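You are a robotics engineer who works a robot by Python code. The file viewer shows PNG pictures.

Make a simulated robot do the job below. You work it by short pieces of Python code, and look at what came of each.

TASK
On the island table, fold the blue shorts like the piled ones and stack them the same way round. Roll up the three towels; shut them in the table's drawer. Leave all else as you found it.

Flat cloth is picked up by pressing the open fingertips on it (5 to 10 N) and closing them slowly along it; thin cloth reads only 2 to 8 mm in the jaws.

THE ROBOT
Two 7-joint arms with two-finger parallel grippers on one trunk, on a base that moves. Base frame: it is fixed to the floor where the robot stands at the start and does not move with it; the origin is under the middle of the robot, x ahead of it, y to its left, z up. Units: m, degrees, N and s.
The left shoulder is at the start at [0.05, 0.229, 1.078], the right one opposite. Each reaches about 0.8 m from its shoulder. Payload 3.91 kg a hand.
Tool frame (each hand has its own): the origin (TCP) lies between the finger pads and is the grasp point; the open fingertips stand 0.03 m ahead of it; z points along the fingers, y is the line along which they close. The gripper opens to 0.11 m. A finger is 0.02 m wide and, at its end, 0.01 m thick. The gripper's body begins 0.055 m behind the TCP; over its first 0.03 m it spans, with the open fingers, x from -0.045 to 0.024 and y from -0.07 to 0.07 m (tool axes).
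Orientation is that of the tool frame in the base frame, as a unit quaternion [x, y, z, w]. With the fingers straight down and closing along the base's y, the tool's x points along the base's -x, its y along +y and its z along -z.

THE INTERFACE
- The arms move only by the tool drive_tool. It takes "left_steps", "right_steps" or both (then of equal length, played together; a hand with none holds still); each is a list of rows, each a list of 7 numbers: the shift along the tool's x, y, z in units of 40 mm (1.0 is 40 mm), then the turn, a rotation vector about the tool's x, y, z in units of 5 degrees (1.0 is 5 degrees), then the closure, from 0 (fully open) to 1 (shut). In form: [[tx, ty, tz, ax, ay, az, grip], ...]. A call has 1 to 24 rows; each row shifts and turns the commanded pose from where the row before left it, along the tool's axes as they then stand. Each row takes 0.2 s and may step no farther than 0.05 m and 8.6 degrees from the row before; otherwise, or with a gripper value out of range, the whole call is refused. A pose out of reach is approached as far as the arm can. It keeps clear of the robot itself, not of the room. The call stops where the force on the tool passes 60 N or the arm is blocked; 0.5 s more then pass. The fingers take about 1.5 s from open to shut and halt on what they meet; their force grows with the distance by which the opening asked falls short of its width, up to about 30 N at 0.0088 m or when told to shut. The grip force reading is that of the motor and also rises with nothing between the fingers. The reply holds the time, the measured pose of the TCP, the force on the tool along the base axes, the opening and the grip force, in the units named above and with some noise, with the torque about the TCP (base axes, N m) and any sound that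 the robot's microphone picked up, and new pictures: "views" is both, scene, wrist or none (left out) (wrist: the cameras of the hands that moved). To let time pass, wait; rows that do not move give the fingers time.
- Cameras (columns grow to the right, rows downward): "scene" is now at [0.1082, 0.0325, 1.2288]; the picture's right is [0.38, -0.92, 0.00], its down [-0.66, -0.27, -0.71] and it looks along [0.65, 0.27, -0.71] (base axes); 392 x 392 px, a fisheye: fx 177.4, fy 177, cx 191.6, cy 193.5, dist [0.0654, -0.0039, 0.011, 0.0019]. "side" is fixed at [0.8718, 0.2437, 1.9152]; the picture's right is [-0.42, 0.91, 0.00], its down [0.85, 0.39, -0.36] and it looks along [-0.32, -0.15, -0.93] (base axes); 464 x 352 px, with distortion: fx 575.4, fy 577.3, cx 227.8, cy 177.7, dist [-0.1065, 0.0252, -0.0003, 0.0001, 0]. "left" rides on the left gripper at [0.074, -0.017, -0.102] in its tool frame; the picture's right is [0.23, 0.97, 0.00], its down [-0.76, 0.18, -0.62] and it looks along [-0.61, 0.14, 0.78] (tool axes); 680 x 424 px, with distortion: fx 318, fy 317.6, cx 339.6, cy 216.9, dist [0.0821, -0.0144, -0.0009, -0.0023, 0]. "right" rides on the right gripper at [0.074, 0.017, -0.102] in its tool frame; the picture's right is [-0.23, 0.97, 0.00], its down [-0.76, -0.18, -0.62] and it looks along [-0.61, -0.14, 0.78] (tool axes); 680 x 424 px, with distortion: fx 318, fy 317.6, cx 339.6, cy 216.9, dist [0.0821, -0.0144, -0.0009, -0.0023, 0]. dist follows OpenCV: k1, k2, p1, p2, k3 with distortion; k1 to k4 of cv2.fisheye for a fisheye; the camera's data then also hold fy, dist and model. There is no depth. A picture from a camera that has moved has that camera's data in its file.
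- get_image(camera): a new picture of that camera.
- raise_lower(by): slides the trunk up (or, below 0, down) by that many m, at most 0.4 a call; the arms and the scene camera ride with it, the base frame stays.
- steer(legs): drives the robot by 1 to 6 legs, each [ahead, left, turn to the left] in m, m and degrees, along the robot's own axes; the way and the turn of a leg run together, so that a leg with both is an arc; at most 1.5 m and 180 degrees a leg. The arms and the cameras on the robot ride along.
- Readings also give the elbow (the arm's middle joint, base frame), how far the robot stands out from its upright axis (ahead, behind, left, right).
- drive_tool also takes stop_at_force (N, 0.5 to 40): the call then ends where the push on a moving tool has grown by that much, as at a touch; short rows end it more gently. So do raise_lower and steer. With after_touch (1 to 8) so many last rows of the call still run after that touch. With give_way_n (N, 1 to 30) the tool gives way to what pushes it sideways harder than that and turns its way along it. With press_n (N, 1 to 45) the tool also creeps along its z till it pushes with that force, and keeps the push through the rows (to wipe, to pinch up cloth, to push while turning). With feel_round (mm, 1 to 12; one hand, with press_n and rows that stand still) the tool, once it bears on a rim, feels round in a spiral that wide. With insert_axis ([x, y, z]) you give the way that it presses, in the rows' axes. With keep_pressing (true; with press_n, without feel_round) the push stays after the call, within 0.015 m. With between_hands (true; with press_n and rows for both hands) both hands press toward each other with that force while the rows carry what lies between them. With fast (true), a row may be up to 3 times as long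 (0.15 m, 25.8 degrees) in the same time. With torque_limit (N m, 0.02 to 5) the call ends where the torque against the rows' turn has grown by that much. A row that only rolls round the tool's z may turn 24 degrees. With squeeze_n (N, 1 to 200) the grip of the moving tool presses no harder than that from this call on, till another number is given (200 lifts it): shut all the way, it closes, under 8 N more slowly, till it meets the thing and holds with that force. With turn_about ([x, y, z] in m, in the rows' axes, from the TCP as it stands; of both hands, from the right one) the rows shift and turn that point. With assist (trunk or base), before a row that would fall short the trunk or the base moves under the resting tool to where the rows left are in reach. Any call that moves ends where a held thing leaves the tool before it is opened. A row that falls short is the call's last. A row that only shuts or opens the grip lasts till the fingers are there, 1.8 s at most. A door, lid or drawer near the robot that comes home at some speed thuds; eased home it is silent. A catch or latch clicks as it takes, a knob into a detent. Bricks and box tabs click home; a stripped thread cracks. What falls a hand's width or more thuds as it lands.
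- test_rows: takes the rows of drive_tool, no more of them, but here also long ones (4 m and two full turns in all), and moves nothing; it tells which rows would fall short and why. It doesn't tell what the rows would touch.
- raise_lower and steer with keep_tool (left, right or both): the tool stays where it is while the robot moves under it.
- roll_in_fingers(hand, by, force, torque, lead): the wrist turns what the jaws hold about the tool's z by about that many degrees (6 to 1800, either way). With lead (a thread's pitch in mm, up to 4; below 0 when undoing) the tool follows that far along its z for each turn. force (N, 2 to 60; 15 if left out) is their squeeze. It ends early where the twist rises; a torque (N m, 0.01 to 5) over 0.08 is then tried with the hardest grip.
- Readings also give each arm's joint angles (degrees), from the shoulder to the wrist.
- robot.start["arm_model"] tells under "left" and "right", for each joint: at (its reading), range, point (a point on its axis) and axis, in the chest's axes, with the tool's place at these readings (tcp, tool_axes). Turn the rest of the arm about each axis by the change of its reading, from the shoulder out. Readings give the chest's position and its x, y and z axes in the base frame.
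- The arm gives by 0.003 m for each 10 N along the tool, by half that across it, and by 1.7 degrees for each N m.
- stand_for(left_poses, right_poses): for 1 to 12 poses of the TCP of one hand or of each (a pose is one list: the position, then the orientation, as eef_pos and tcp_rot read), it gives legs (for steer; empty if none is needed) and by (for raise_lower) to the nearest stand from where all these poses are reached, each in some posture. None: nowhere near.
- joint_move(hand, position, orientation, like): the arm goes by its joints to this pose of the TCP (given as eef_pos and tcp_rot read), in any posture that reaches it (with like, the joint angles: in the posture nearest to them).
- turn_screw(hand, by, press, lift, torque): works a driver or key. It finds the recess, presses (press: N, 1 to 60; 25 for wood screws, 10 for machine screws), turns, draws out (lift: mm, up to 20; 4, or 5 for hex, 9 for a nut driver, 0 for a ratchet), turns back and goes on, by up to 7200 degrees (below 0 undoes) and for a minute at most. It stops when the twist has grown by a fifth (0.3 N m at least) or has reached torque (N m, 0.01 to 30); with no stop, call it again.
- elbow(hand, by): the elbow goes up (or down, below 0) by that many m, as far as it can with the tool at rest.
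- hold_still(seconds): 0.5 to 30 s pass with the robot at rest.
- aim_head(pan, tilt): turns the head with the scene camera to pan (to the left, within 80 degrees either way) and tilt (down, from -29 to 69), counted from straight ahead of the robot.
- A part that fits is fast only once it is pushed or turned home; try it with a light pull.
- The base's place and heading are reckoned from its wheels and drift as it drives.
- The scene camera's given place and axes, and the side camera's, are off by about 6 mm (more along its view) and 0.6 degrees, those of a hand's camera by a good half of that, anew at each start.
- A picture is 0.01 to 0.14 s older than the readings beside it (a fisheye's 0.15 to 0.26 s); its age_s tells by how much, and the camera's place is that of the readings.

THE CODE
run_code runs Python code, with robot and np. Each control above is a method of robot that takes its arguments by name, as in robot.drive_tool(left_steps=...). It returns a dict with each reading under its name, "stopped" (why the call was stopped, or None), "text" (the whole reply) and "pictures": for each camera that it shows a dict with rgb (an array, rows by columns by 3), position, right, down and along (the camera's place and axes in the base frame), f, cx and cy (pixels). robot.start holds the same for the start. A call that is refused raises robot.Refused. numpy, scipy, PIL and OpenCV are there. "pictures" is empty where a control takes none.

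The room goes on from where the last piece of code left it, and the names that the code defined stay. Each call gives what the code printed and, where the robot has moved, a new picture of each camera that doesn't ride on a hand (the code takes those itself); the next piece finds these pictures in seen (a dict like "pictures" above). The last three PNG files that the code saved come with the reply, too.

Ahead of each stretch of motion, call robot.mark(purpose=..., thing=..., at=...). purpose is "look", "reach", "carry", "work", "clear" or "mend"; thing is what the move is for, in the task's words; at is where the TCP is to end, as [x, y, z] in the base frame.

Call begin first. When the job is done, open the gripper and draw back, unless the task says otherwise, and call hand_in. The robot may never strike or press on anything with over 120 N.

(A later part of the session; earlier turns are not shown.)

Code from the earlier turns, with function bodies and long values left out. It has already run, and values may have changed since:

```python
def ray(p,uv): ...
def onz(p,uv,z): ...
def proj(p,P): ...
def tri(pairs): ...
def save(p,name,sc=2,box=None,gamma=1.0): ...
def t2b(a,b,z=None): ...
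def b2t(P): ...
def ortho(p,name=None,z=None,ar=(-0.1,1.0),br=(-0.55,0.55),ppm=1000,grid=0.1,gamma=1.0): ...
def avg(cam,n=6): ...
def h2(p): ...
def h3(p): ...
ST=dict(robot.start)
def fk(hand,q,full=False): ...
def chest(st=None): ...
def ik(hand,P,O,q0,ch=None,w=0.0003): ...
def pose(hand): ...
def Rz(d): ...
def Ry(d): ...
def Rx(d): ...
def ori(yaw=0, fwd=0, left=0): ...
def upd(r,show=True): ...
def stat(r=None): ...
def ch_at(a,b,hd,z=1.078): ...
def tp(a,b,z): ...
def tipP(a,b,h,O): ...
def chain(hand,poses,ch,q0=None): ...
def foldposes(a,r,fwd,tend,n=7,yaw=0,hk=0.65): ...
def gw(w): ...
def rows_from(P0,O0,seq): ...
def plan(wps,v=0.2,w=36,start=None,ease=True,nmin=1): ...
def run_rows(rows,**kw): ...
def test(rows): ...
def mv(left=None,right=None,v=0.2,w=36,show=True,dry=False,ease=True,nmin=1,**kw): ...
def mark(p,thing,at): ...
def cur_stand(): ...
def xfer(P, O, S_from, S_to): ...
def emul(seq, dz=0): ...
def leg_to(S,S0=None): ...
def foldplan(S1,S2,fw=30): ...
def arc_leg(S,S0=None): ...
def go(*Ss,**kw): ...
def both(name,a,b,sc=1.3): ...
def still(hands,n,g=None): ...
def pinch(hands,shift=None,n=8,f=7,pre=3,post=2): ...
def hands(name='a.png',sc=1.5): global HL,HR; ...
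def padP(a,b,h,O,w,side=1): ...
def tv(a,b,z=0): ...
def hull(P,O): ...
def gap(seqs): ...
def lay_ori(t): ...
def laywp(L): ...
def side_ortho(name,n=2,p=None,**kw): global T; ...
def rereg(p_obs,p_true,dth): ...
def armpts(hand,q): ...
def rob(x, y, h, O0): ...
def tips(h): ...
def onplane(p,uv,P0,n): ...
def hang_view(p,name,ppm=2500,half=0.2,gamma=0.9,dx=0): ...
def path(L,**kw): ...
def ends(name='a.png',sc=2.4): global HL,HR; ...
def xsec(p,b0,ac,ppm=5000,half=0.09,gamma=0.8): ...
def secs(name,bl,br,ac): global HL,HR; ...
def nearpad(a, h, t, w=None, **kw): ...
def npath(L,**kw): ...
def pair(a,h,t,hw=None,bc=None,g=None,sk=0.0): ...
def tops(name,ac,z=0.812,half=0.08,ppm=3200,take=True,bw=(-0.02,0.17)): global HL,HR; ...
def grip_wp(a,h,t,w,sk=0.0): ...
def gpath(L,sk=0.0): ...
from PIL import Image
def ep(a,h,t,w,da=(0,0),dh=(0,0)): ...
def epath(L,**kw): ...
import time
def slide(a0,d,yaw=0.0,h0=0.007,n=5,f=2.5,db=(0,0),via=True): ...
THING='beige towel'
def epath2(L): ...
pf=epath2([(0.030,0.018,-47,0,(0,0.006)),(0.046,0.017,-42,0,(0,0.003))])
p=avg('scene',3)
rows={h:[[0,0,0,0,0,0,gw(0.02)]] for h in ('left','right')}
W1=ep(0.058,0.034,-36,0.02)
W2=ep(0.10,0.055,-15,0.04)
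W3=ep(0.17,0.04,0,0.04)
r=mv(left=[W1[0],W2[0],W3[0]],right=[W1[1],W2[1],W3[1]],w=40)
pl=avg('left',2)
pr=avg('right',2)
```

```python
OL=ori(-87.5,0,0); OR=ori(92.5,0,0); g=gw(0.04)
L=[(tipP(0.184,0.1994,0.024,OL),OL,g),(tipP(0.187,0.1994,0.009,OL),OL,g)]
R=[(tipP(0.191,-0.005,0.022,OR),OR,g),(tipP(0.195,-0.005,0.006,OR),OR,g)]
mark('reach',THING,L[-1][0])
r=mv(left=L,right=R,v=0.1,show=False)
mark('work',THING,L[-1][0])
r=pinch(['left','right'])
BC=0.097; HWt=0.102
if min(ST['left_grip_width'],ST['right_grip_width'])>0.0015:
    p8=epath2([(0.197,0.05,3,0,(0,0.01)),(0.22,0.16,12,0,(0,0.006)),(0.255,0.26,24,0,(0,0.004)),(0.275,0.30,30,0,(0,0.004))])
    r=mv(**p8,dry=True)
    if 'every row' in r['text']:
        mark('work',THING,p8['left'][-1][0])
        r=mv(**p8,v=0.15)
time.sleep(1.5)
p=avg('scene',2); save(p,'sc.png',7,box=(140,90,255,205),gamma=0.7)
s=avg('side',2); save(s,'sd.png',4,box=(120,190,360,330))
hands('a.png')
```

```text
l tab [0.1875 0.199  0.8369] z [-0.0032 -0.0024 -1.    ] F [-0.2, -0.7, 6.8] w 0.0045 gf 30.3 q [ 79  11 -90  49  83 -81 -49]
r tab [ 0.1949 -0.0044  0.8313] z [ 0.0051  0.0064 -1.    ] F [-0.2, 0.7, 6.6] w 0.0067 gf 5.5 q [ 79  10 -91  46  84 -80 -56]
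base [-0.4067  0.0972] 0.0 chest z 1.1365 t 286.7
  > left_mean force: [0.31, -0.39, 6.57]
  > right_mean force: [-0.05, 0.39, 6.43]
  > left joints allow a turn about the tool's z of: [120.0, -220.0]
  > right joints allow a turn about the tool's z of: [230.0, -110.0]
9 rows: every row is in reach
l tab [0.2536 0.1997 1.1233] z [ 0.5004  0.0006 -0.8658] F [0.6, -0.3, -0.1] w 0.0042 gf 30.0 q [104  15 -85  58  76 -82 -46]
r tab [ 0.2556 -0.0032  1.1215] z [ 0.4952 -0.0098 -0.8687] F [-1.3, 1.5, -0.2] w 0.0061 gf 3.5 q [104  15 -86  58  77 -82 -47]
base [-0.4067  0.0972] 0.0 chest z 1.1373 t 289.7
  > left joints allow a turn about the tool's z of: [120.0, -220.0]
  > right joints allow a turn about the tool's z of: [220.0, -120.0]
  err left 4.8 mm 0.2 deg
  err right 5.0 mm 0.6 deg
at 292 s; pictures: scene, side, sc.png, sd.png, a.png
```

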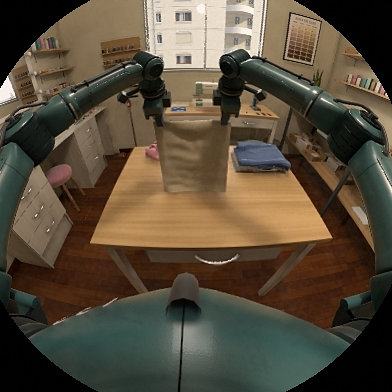

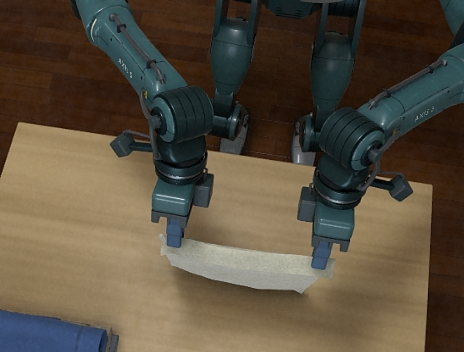

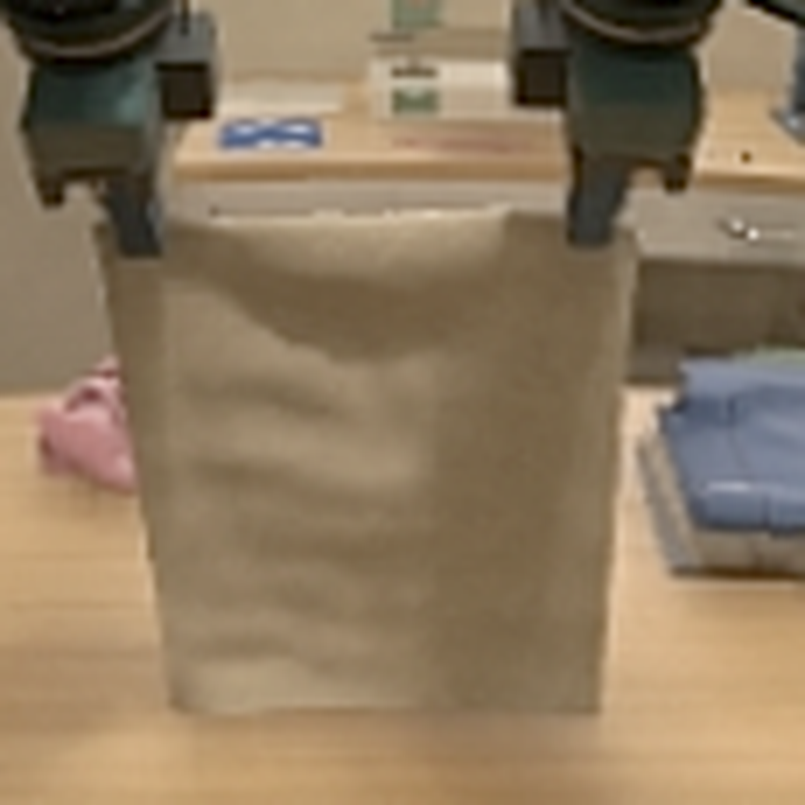

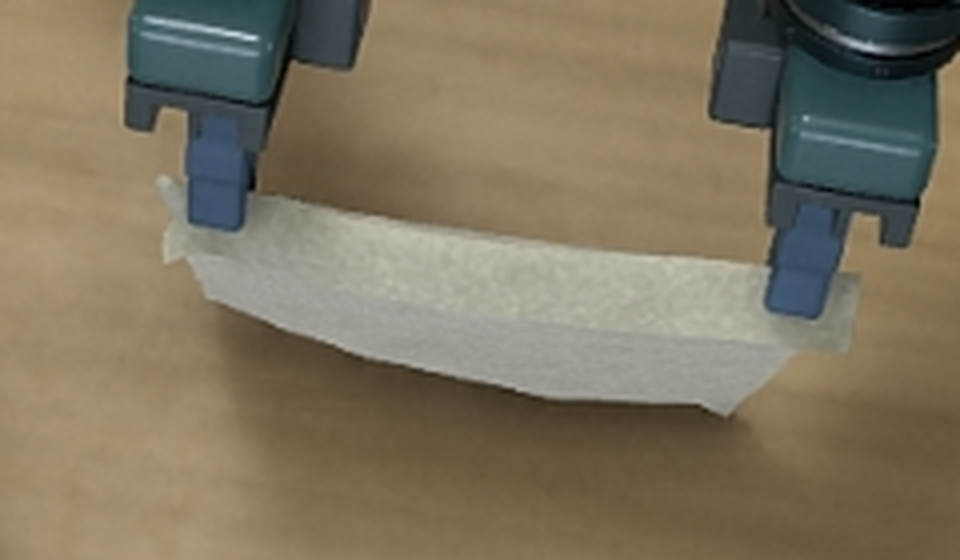

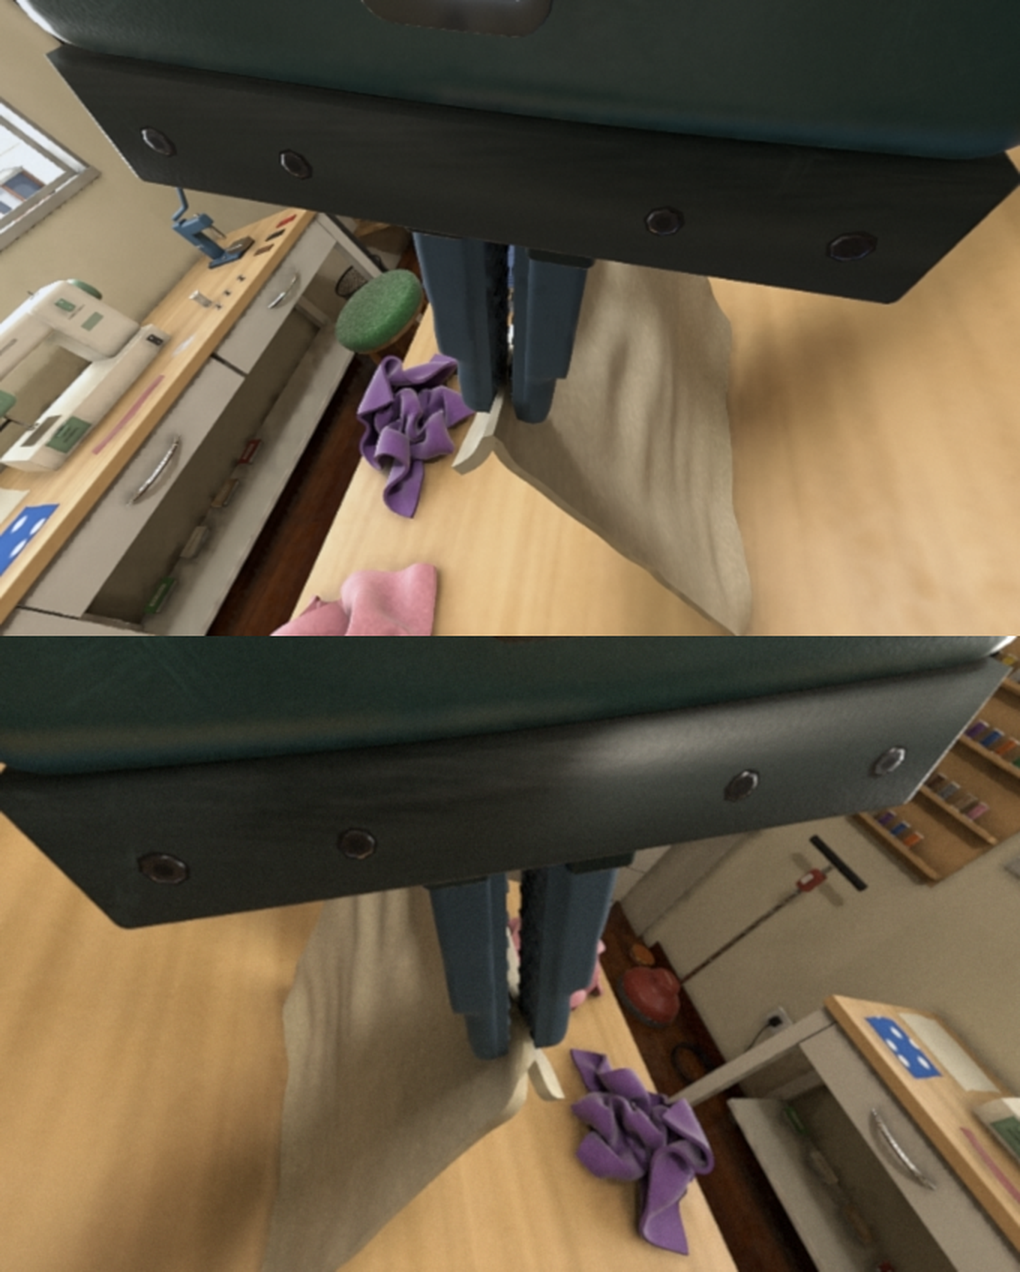

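```python
da=(0,0.004)
p9=epath2([(0.25,0.268,27,0,da),(0.175,0.195,16,0,da),(0.09,0.112,-4,0,da),(0.022,0.052,-30,0,da),(0.004,0.037,-45,0,da),(0.017,0.030,-51,0,da)])
r=mv(**p9,dry=True,v=0.14)
if 'every row' in r['text']:
    mark('work',THING,p9['left'][-1][0])
    r=mv(**p9,v=0.14)
hands('a.png')
p=avg('scene',2); save(p,'sc.png',8,box=(140,195,250,265),gamma=0.8)
side_ortho('s0.png',n=2,ar=(-0.08,0.30),br=(-0.1,0.27),ppm=2600,grid=0.02)
```

```text
17 rows: every row is in reach
l tab [0.0349 0.1992 0.8513] z [-0.7757 -0.0004 -0.6311] F [-0.8, -0.8, 0.7] w 0.0038 gf 29.8 q [  76    9  -99   45  119 -114  -51]
r tab [ 0.0351 -0.0053  0.8492] z [-0.7764  0.0029 -0.6302] F [1.7, -1.7, 1.1] w 0.0038 gf 30.0 q [  77   10 -100   46  120 -113  -51]
base [-0.4067  0.0972] 0.0 chest z 1.1362 t 296.2
  > left joints allow a turn about the tool's z of: [120.0, -230.0]
  > right joints allow a turn about the tool's z of: [230.0, -120.0]
  err left 0.5 mm 0.1 deg
  err right 0.5 mm 0.2 deg
at 296 s; pictures: scene, side, a.png, sc.png, s0.png
```

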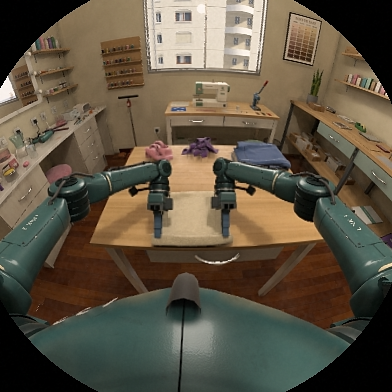

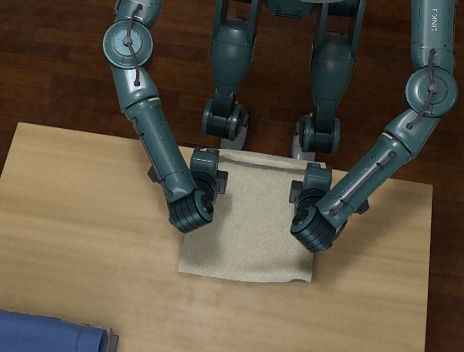

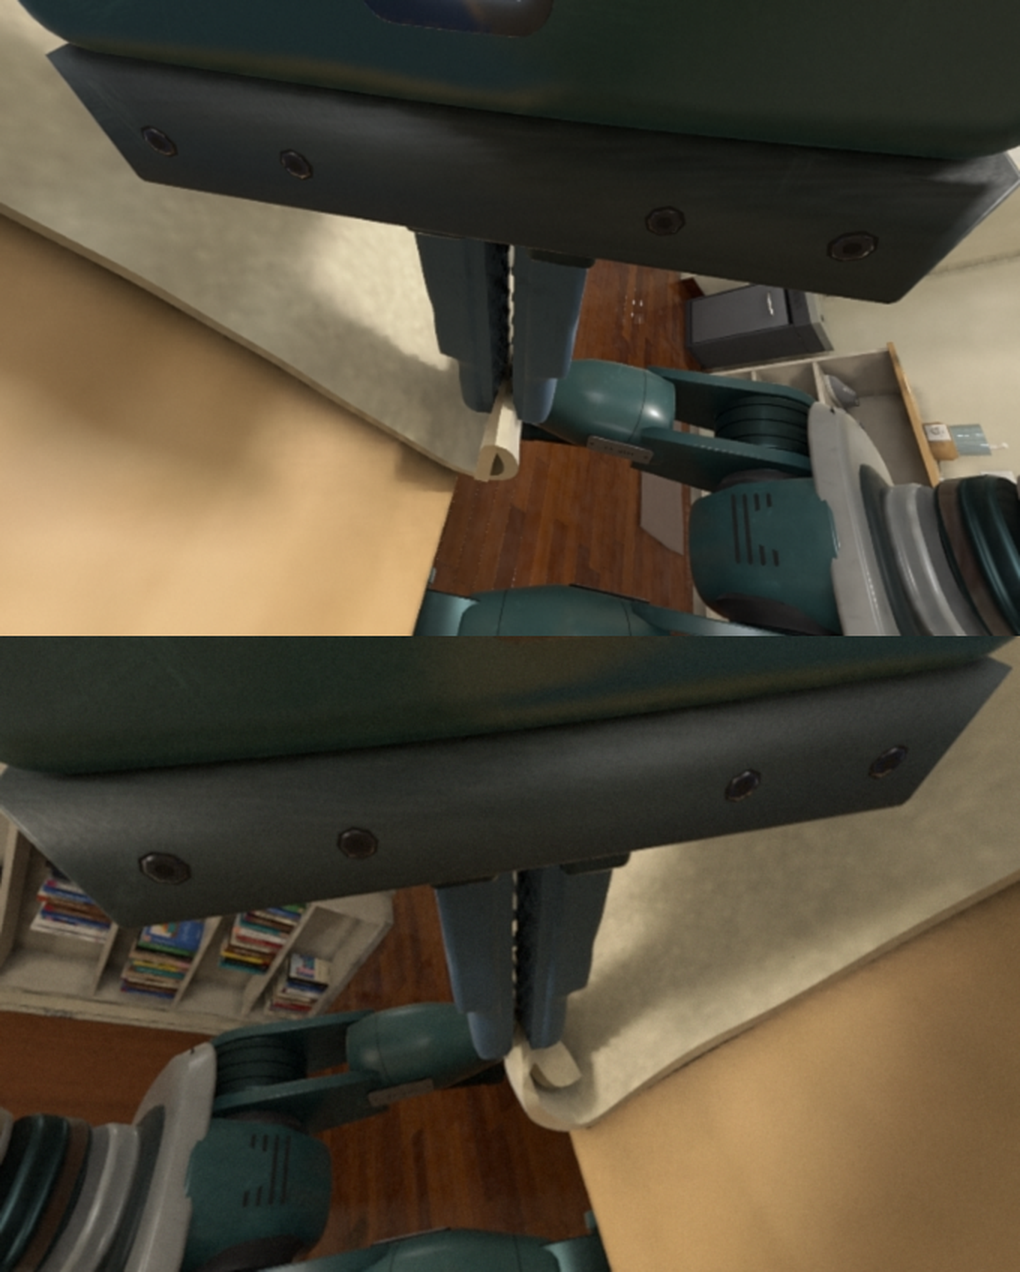

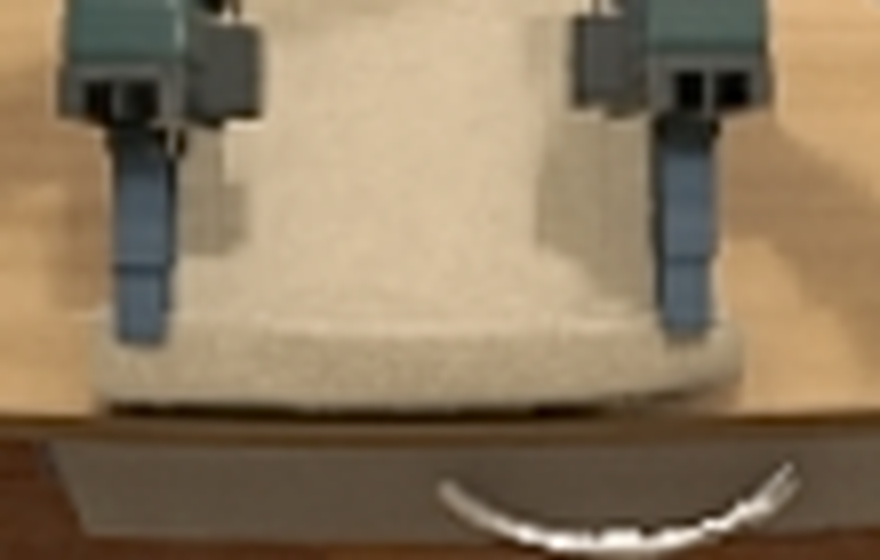

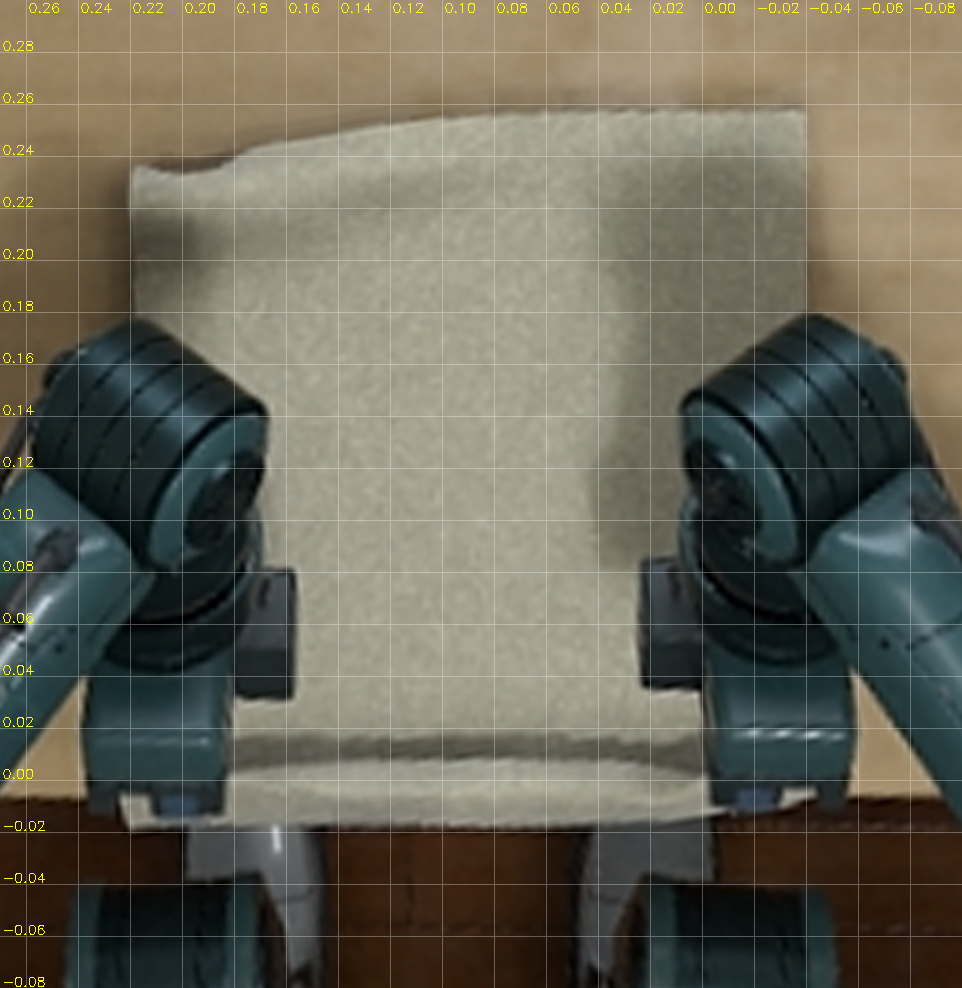

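```python
p10=epath2([(0.029,0.023,-50,0,da),(0.039,0.018,-47,0,da)])
r=mv(**p10,dry=True,v=0.05)
if 'every row' in r['text']:
    mark('work',THING,p10['left'][-1][0])
    r=mv(**p10,v=0.05)
hands('a.png')
p=avg('scene',2); save(p,'sc.png',8,box=(140,195,250,265),gamma=0.8)
side_ortho('s0.png',n=2,ar=(-0.08,0.30),br=(-0.1,0.27),ppm=2600,grid=0.02)
```

```text
4 rows: every row is in reach
l tab [0.0554 0.1995 0.8398] z [-0.7328  0.0017 -0.6805] F [-0.8, -0.7, 1.0] w 0.0038 gf 30.7 q [  76    6  -99   38  115 -113  -56]
r tab [ 0.0554 -0.005   0.8376] z [-0.7308 -0.0053 -0.6825] F [1.9, -1.7, 1.1] w 0.0038 gf 29.9 q [  76    6 -101   38  116 -112  -56]
base [-0.4067  0.0972] 0.0 chest z 1.1362 t 297.4
  > left joints allow a turn about the tool's z of: [110.0, -230.0]
  > right joints allow a turn about the tool's z of: [240.0, -110.0]
  err left 0.8 mm 0.2 deg
  err right 0.9 mm 0.3 deg
at 297 s; pictures: scene, side, a.png, sc.png, s0.png
```

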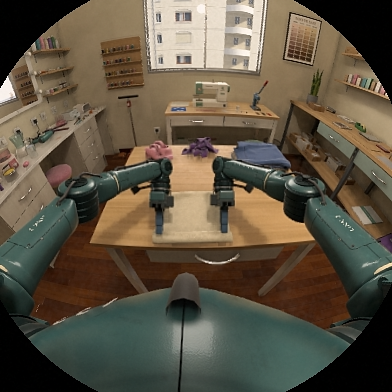

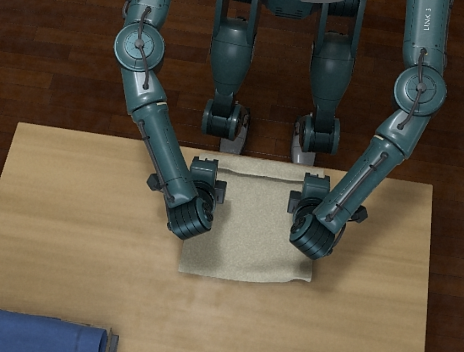

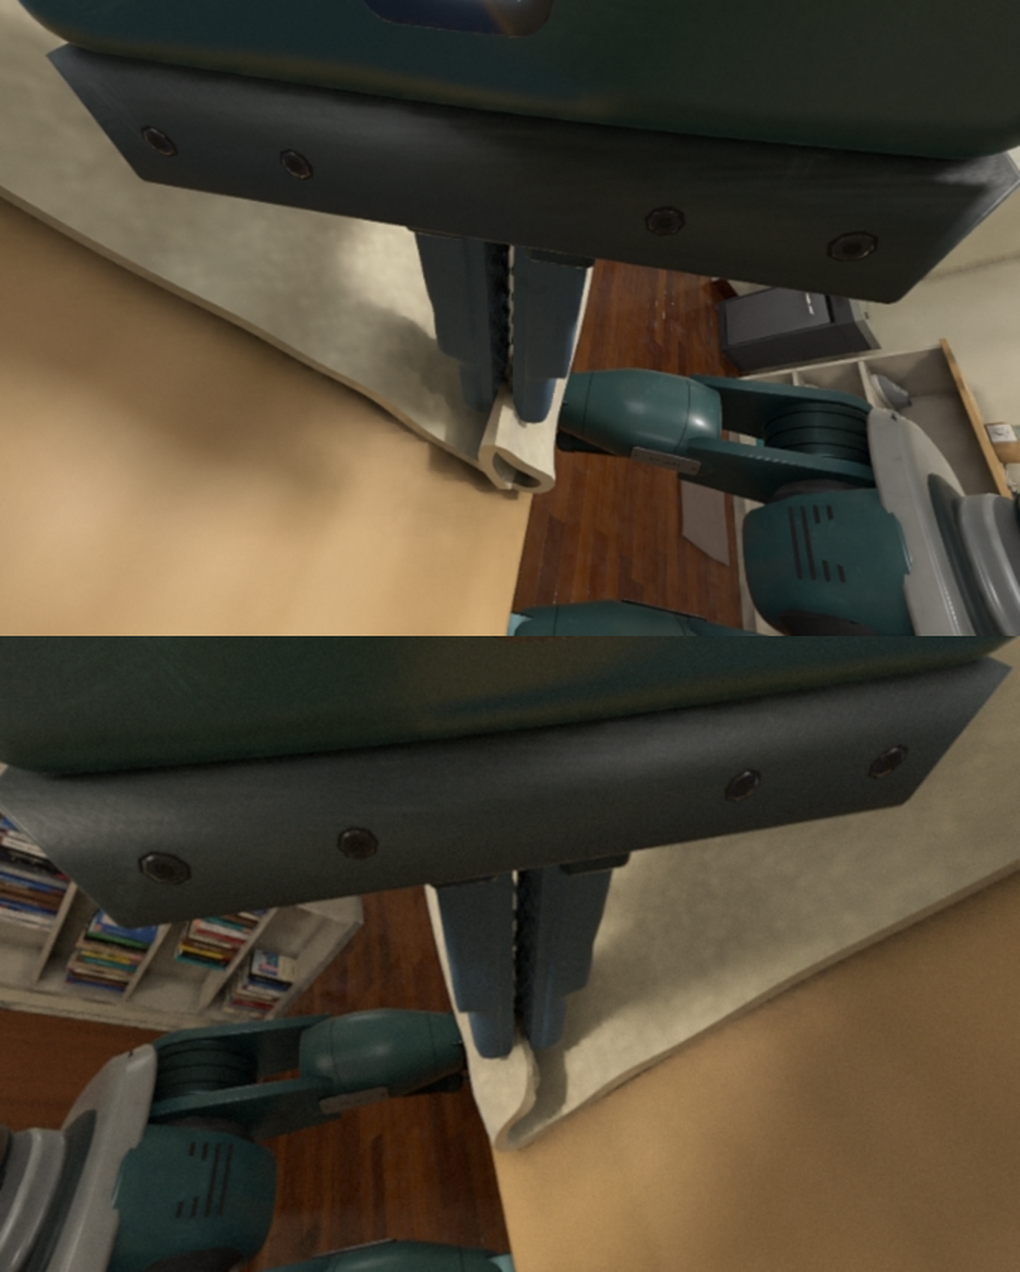

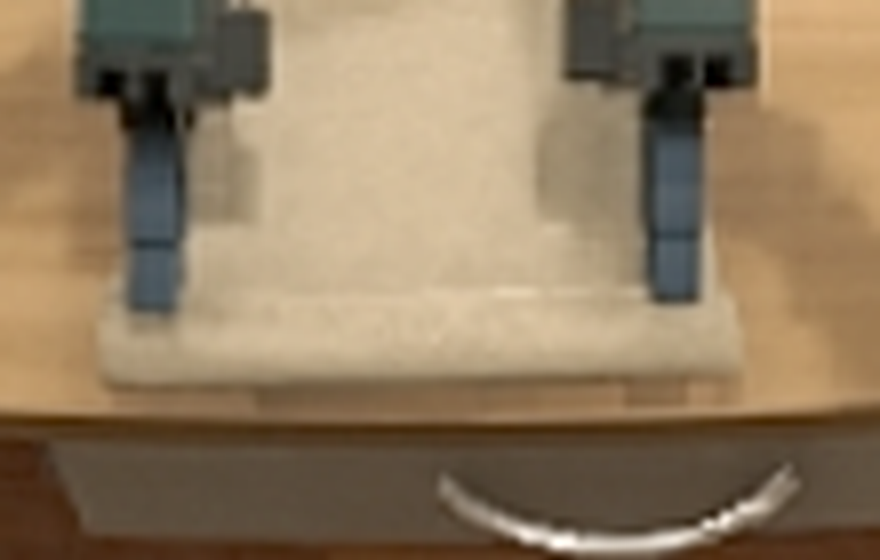

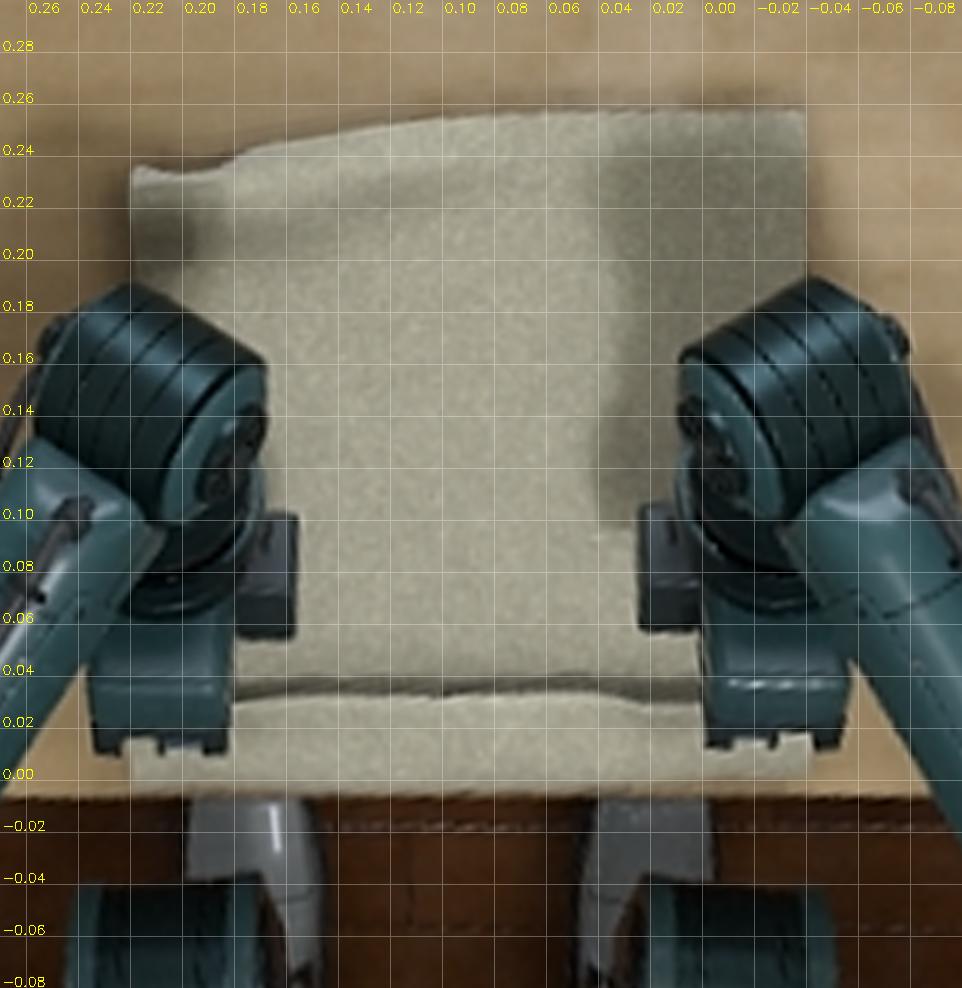

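```python
def rel_and_swing(a,h,t,w0,da=(0,0),end=(0.012,0.058,10,0.045)):
    """open where we stand, draw out along the fingers and swing up"""
    s,c=np.sin(np.radians(-t)),np.cos(np.radians(-t))
    pp=epath2([(a+0.016*s,h+0.016*c+0.002,t+3,w0,da),(a+0.006,h+0.033,t+25,(w0+end[3])/2,da),end])
    mark('clear',THING,pp['left'][-1][0])
    rows={}
    seqs=plan(pp,v=0.12,w=42)
    return pp
mark('clear',THING,ep(0.012,0.058,10,0.045)[0][0])
r=run_rows({h:[[0,0,0,0,0,0,gw(0.013)]] for h in ('left','right')})
pp=epath2([(0.050,0.032,-44,0.013,da),(0.042,0.050,-22,0.028,da),(0.015,0.056,5,0.045)])
r=mv(**pp,v=0.12,w=42)
hands('a.png')
side_ortho('s0.png',n=2,ar=(-0.08,0.30),br=(-0.1,0.27),ppm=2600,grid=0.02)
```

```text
l tab [0.0068 0.199  0.8881] z [ 0.0871 -0.0008 -0.9962] F [0.1, -0.2, 0.3] w 0.0458 gf 0.1 q [  92   33 -104  112   82  -77  -11]
r tab [ 0.0032 -0.0053  0.886 ] z [ 0.0887  0.0002 -0.9961] F [-0.2, 0.0, -0.2] w 0.0454 gf 0.1 q [  93   34 -105  113   82  -76   -9]
base [-0.4067  0.0972] 0.0 chest z 1.1362 t 300.1
  > left joints allow a turn about the tool's z of: [160.0, -180.0]
  > right joints allow a turn about the tool's z of: [180.0, -160.0]
  err left 0.2 mm 0.1 deg
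  err right 0.4 mm 0.4 deg
at 300 s; pictures: scene, side, a.png, s0.png
```

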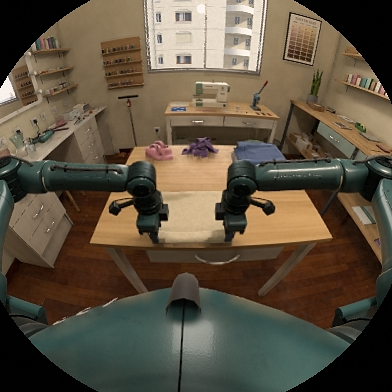

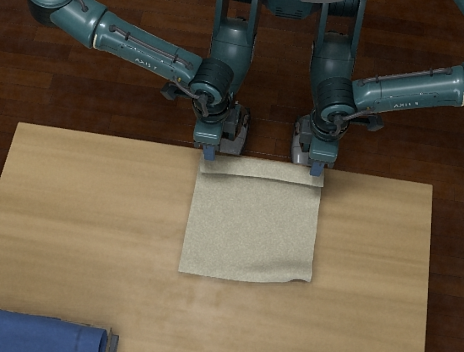

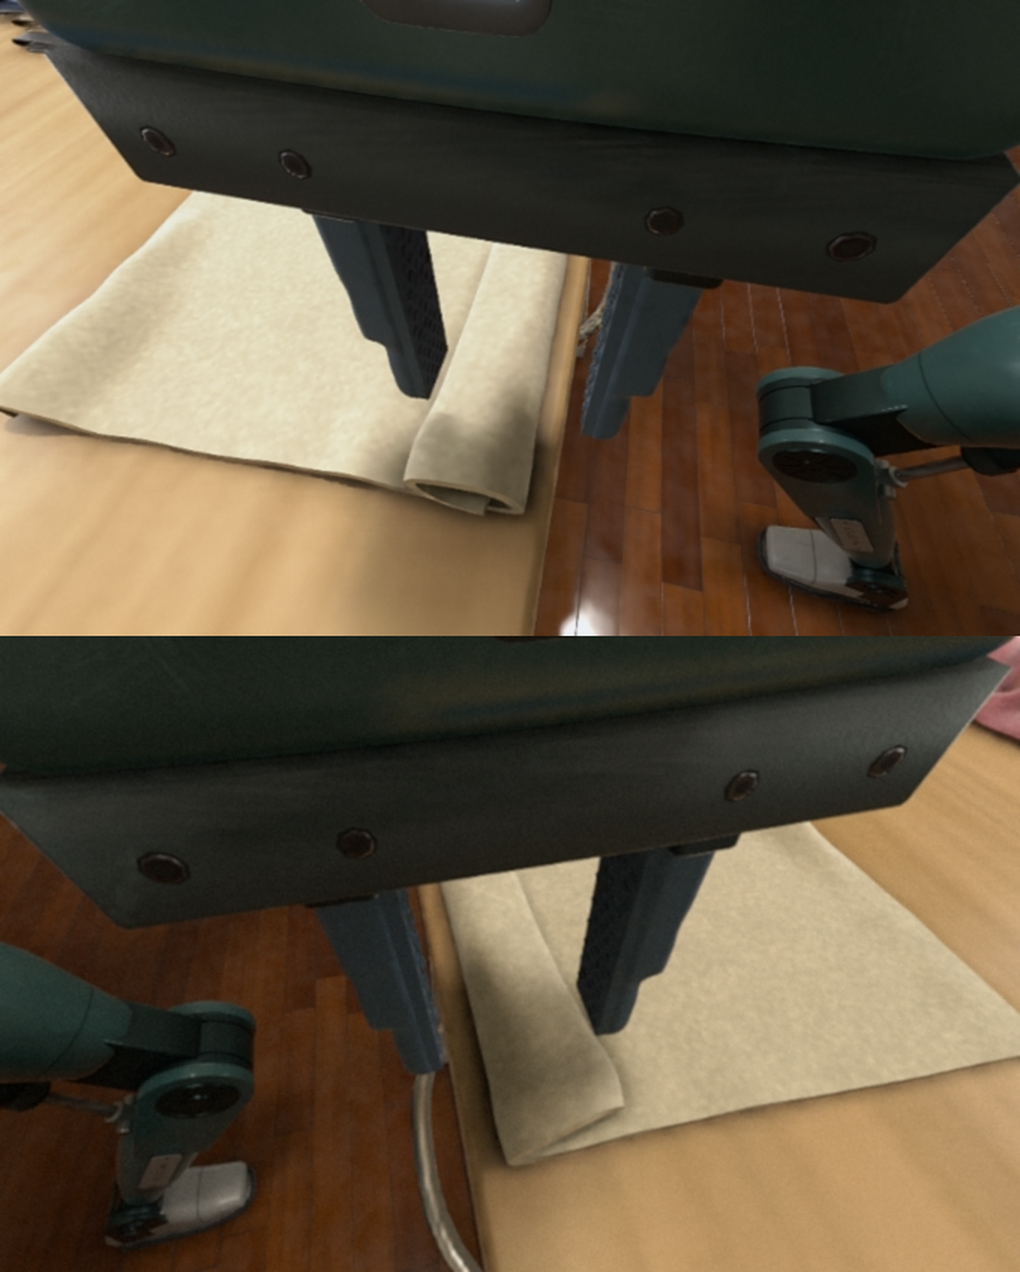

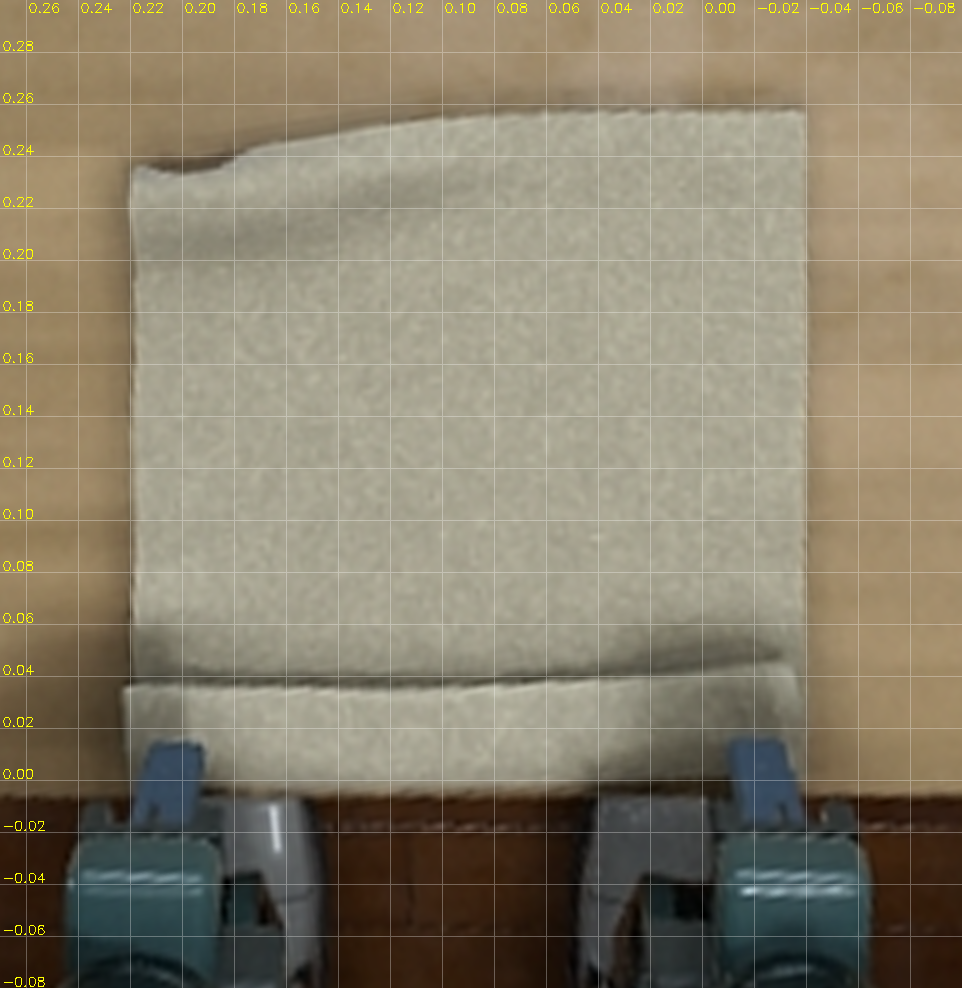

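```python
def ends2(name='e.png',z=0.81,ar=(-0.04,0.09),half=0.06,ppm=5000):
    ims=[]
    for hd,s in (('left',1),('right',-1)):
        p=avg(hd,2); bc=BC+s*(HWt-0.01)
        ortho(p,'_t.png',z=z,ar=ar,br=(bc-half,bc+half),ppm=ppm,grid=0.01)
        ims.append(np.array(Image.open('_t.png').convert('RGB')))
    import os; os.remove('_t.png')
    w=min(i.shape[0] for i in ims)
    Image.fromarray(np.hstack([i[:w] for i in ims])).save(name)
ends2()
```

```text
at 300 s; pictures: e.png
```

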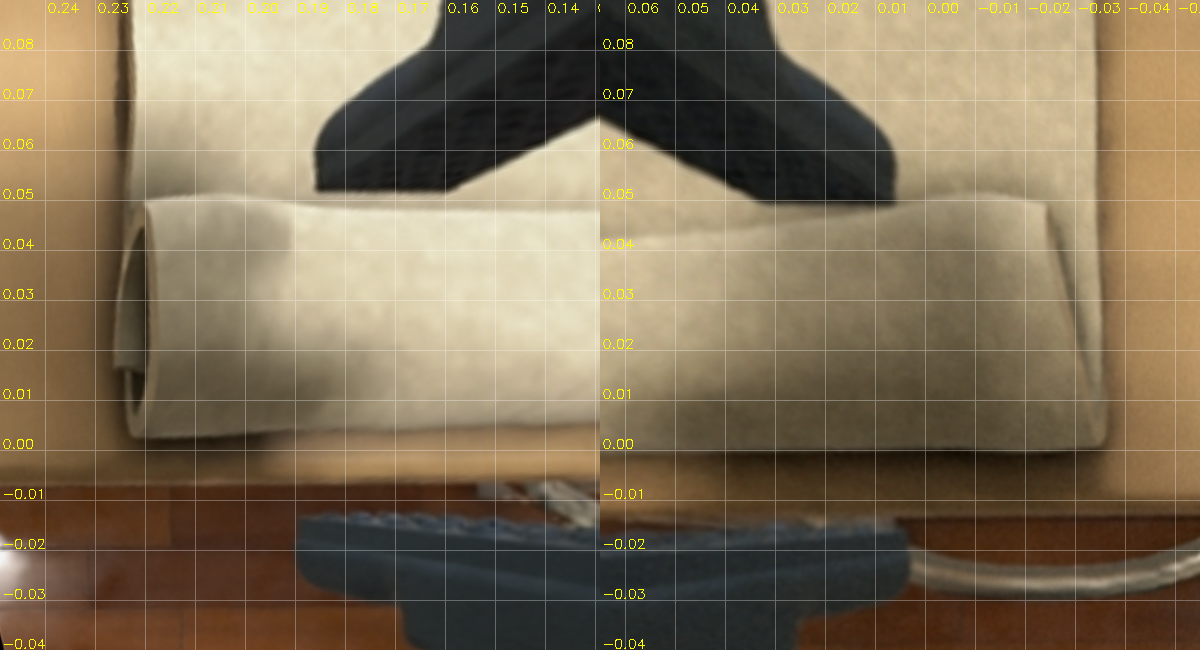

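```python
AE={'left':-0.0065,'right':-0.0125}; BC=0.0945; HWt=0.10
def cF(Fa,Fh,t,w,da=(0,0),dh=(0,0),wc=None):
    """waypoint given by the front finger's inner tip corner"""
    c,s=np.cos(np.radians(t)),np.sin(np.radians(t))
    return (Fa-w/2*c,Fh-w/2*s,t,w if wc is None else wc,da,dh)
dA=(0,0.003)
pa=epath2([(0.008,0.036,32,0.062,dA),cF(0.0315,0.029,52,0.066,dA),cF(0.0315,0.018,52,0.066,dA)])
r=mv(**pa,dry=True,w=42)
if 'every row' in r['text']:
    mark('reach',THING,pa['left'][-1][0])
    r=mv(**pa,w=42,v=0.1,show=False)
    pb=epath2([cF(0.0315,0.006,52,0.066,dA)])
    r=mv(**pb,v=0.02,ease=False,stop_at_force=2.5)
    print(r['stopped'])
    for h in ('left','right'):
        P,O=pose(h); sg=-1 if h=='left' else -1
        w=ST[h+'_grip_width']; tip=P+0.03*O[:,2]; up=O[:,1]*np.sign(O[2,1])
        print(h,'F',np.round(b2t(tip+up*w/2)-np.array([AE[h],0,0.8]),4))
hands('a.png')
```

```text
7 rows: every row is in reach
STOPPED stopped in row 4 (left hand): the force on the tool changed by as much as was asked; the commanded pose now lies on the row's line, as far along as the tool got
l tab [-0.0189  0.1942  0.8039] z [ 0.791   0.0011 -0.6118] F [1.6, 0.1, 2.6] w 0.0675 gf 1.1 q [  76   26 -126  125    5  -91   32]
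r tab [-0.0216 -0.0055  0.8027] z [ 0.7889 -0.0023 -0.6146] F [-2.4, 2.2, 1.5] w 0.0646 gf 0.4 q [  76   27 -128  126    4  -91   33]
base [-0.4067  0.0972] 0.0 chest z 1.1372 t 304.0
  > left joints allow a turn about the tool's z of: [230.0, -220.0]
  > right joints allow a turn about the tool's z of: [220.0, -230.0]
  > stopped in row 4 (left hand): the force on the tool changed by as much as was asked; the commanded pose now lies on the row's line, as far along as the tool got
  err left 3.5 mm 0.3 deg
  err right 4.2 mm 0.4 deg
stopped in row 4 (left hand): the force on the tool changed by as much as was asked; the commanded pose now lies on the row's line, as far along as the tool got
left F [0.032  0.1943 0.0122]
right F [ 0.0344 -0.0054  0.0097]
at 304 s; pictures: scene, side, a.png
```

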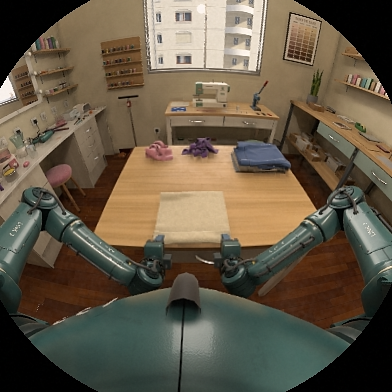

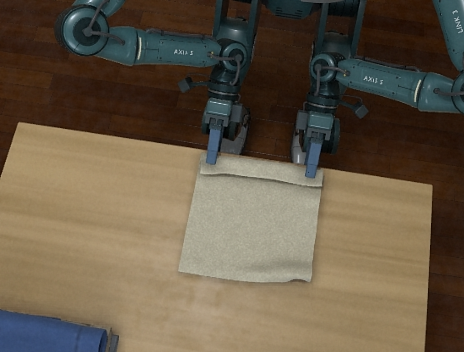

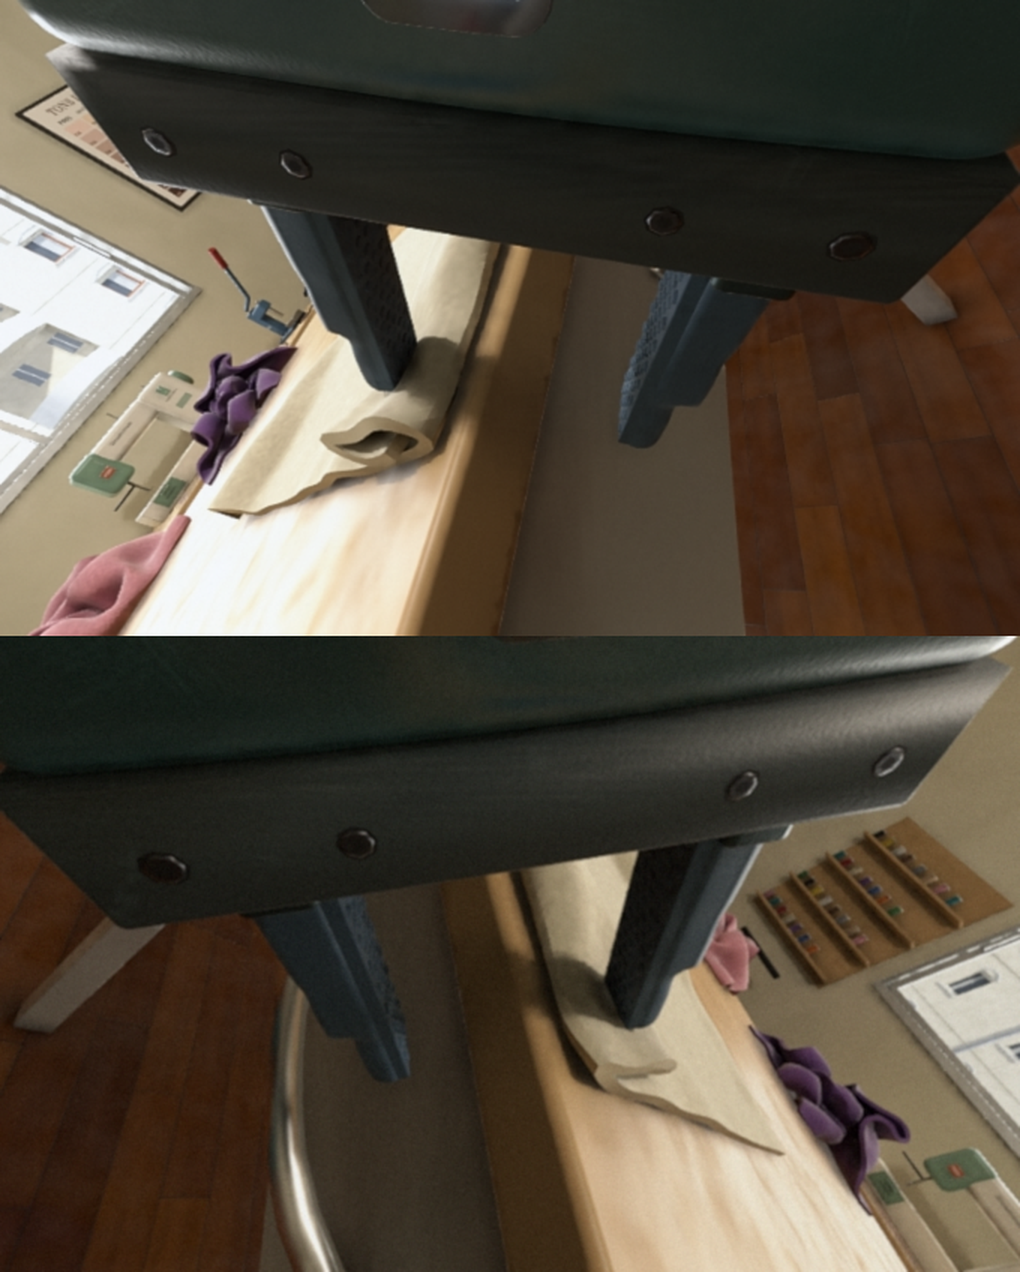

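```python
mark('work',THING,ep(0.0,0.006,66,0)[0][0])
pc=epath2([cF(0.028,0.009,52,0.066,dA),cF(0.004,0.009,54,0.066,(0,0))])
r=mv(**pc,v=0.05,nmin=4,show=False)
print(ST['left_contact_force'],ST['right_contact_force'])
side_ortho('s0.png',n=1,ar=(-0.08,0.30),br=(-0.1,0.27),ppm=2000,grid=0.02)
hands('a0.png',sc=1.0)
# close: the hand leads, the jaws follow
W=[cF(0.004,0.010,58,0.050,wc=0.056),cF(0.003,0.011,62,0.034,wc=0.040),cF(0.002,0.012,65,0.020,wc=0.026),cF(0.001,0.012,66,0.011,wc=0.012),cF(0.001,0.012,66,0.011,wc=0)]
pp=epath2(W)
rows={h:rows_from(*pose(h),pp[h]) for h in pp}
r=run_rows(rows); stat()
hands('a.png')
```

```text
[1.6, -0.4, 2.2] [-1.7, 2.9, 2.5]
l tab [-0.035   0.1935  0.8207] z [ 0.9156 -0.0028 -0.4021] F [1.8, -1.0, 2.5] w 0.0086 gf 29.8 q [  66   27 -125  126  -16 -104   28]
r tab [-0.0416 -0.0053  0.8195] z [ 0.9122  0.0012 -0.4097] F [-2.9, 3.7, 2.5] w 0.009 gf 28.0 q [  64   29 -125  128  -18 -104   27]
base [-0.4067  0.0972] 0.0 chest z 1.1362 t 307.9
at 308 s; pictures: scene, side, s0.png, a0.png, a.png
```

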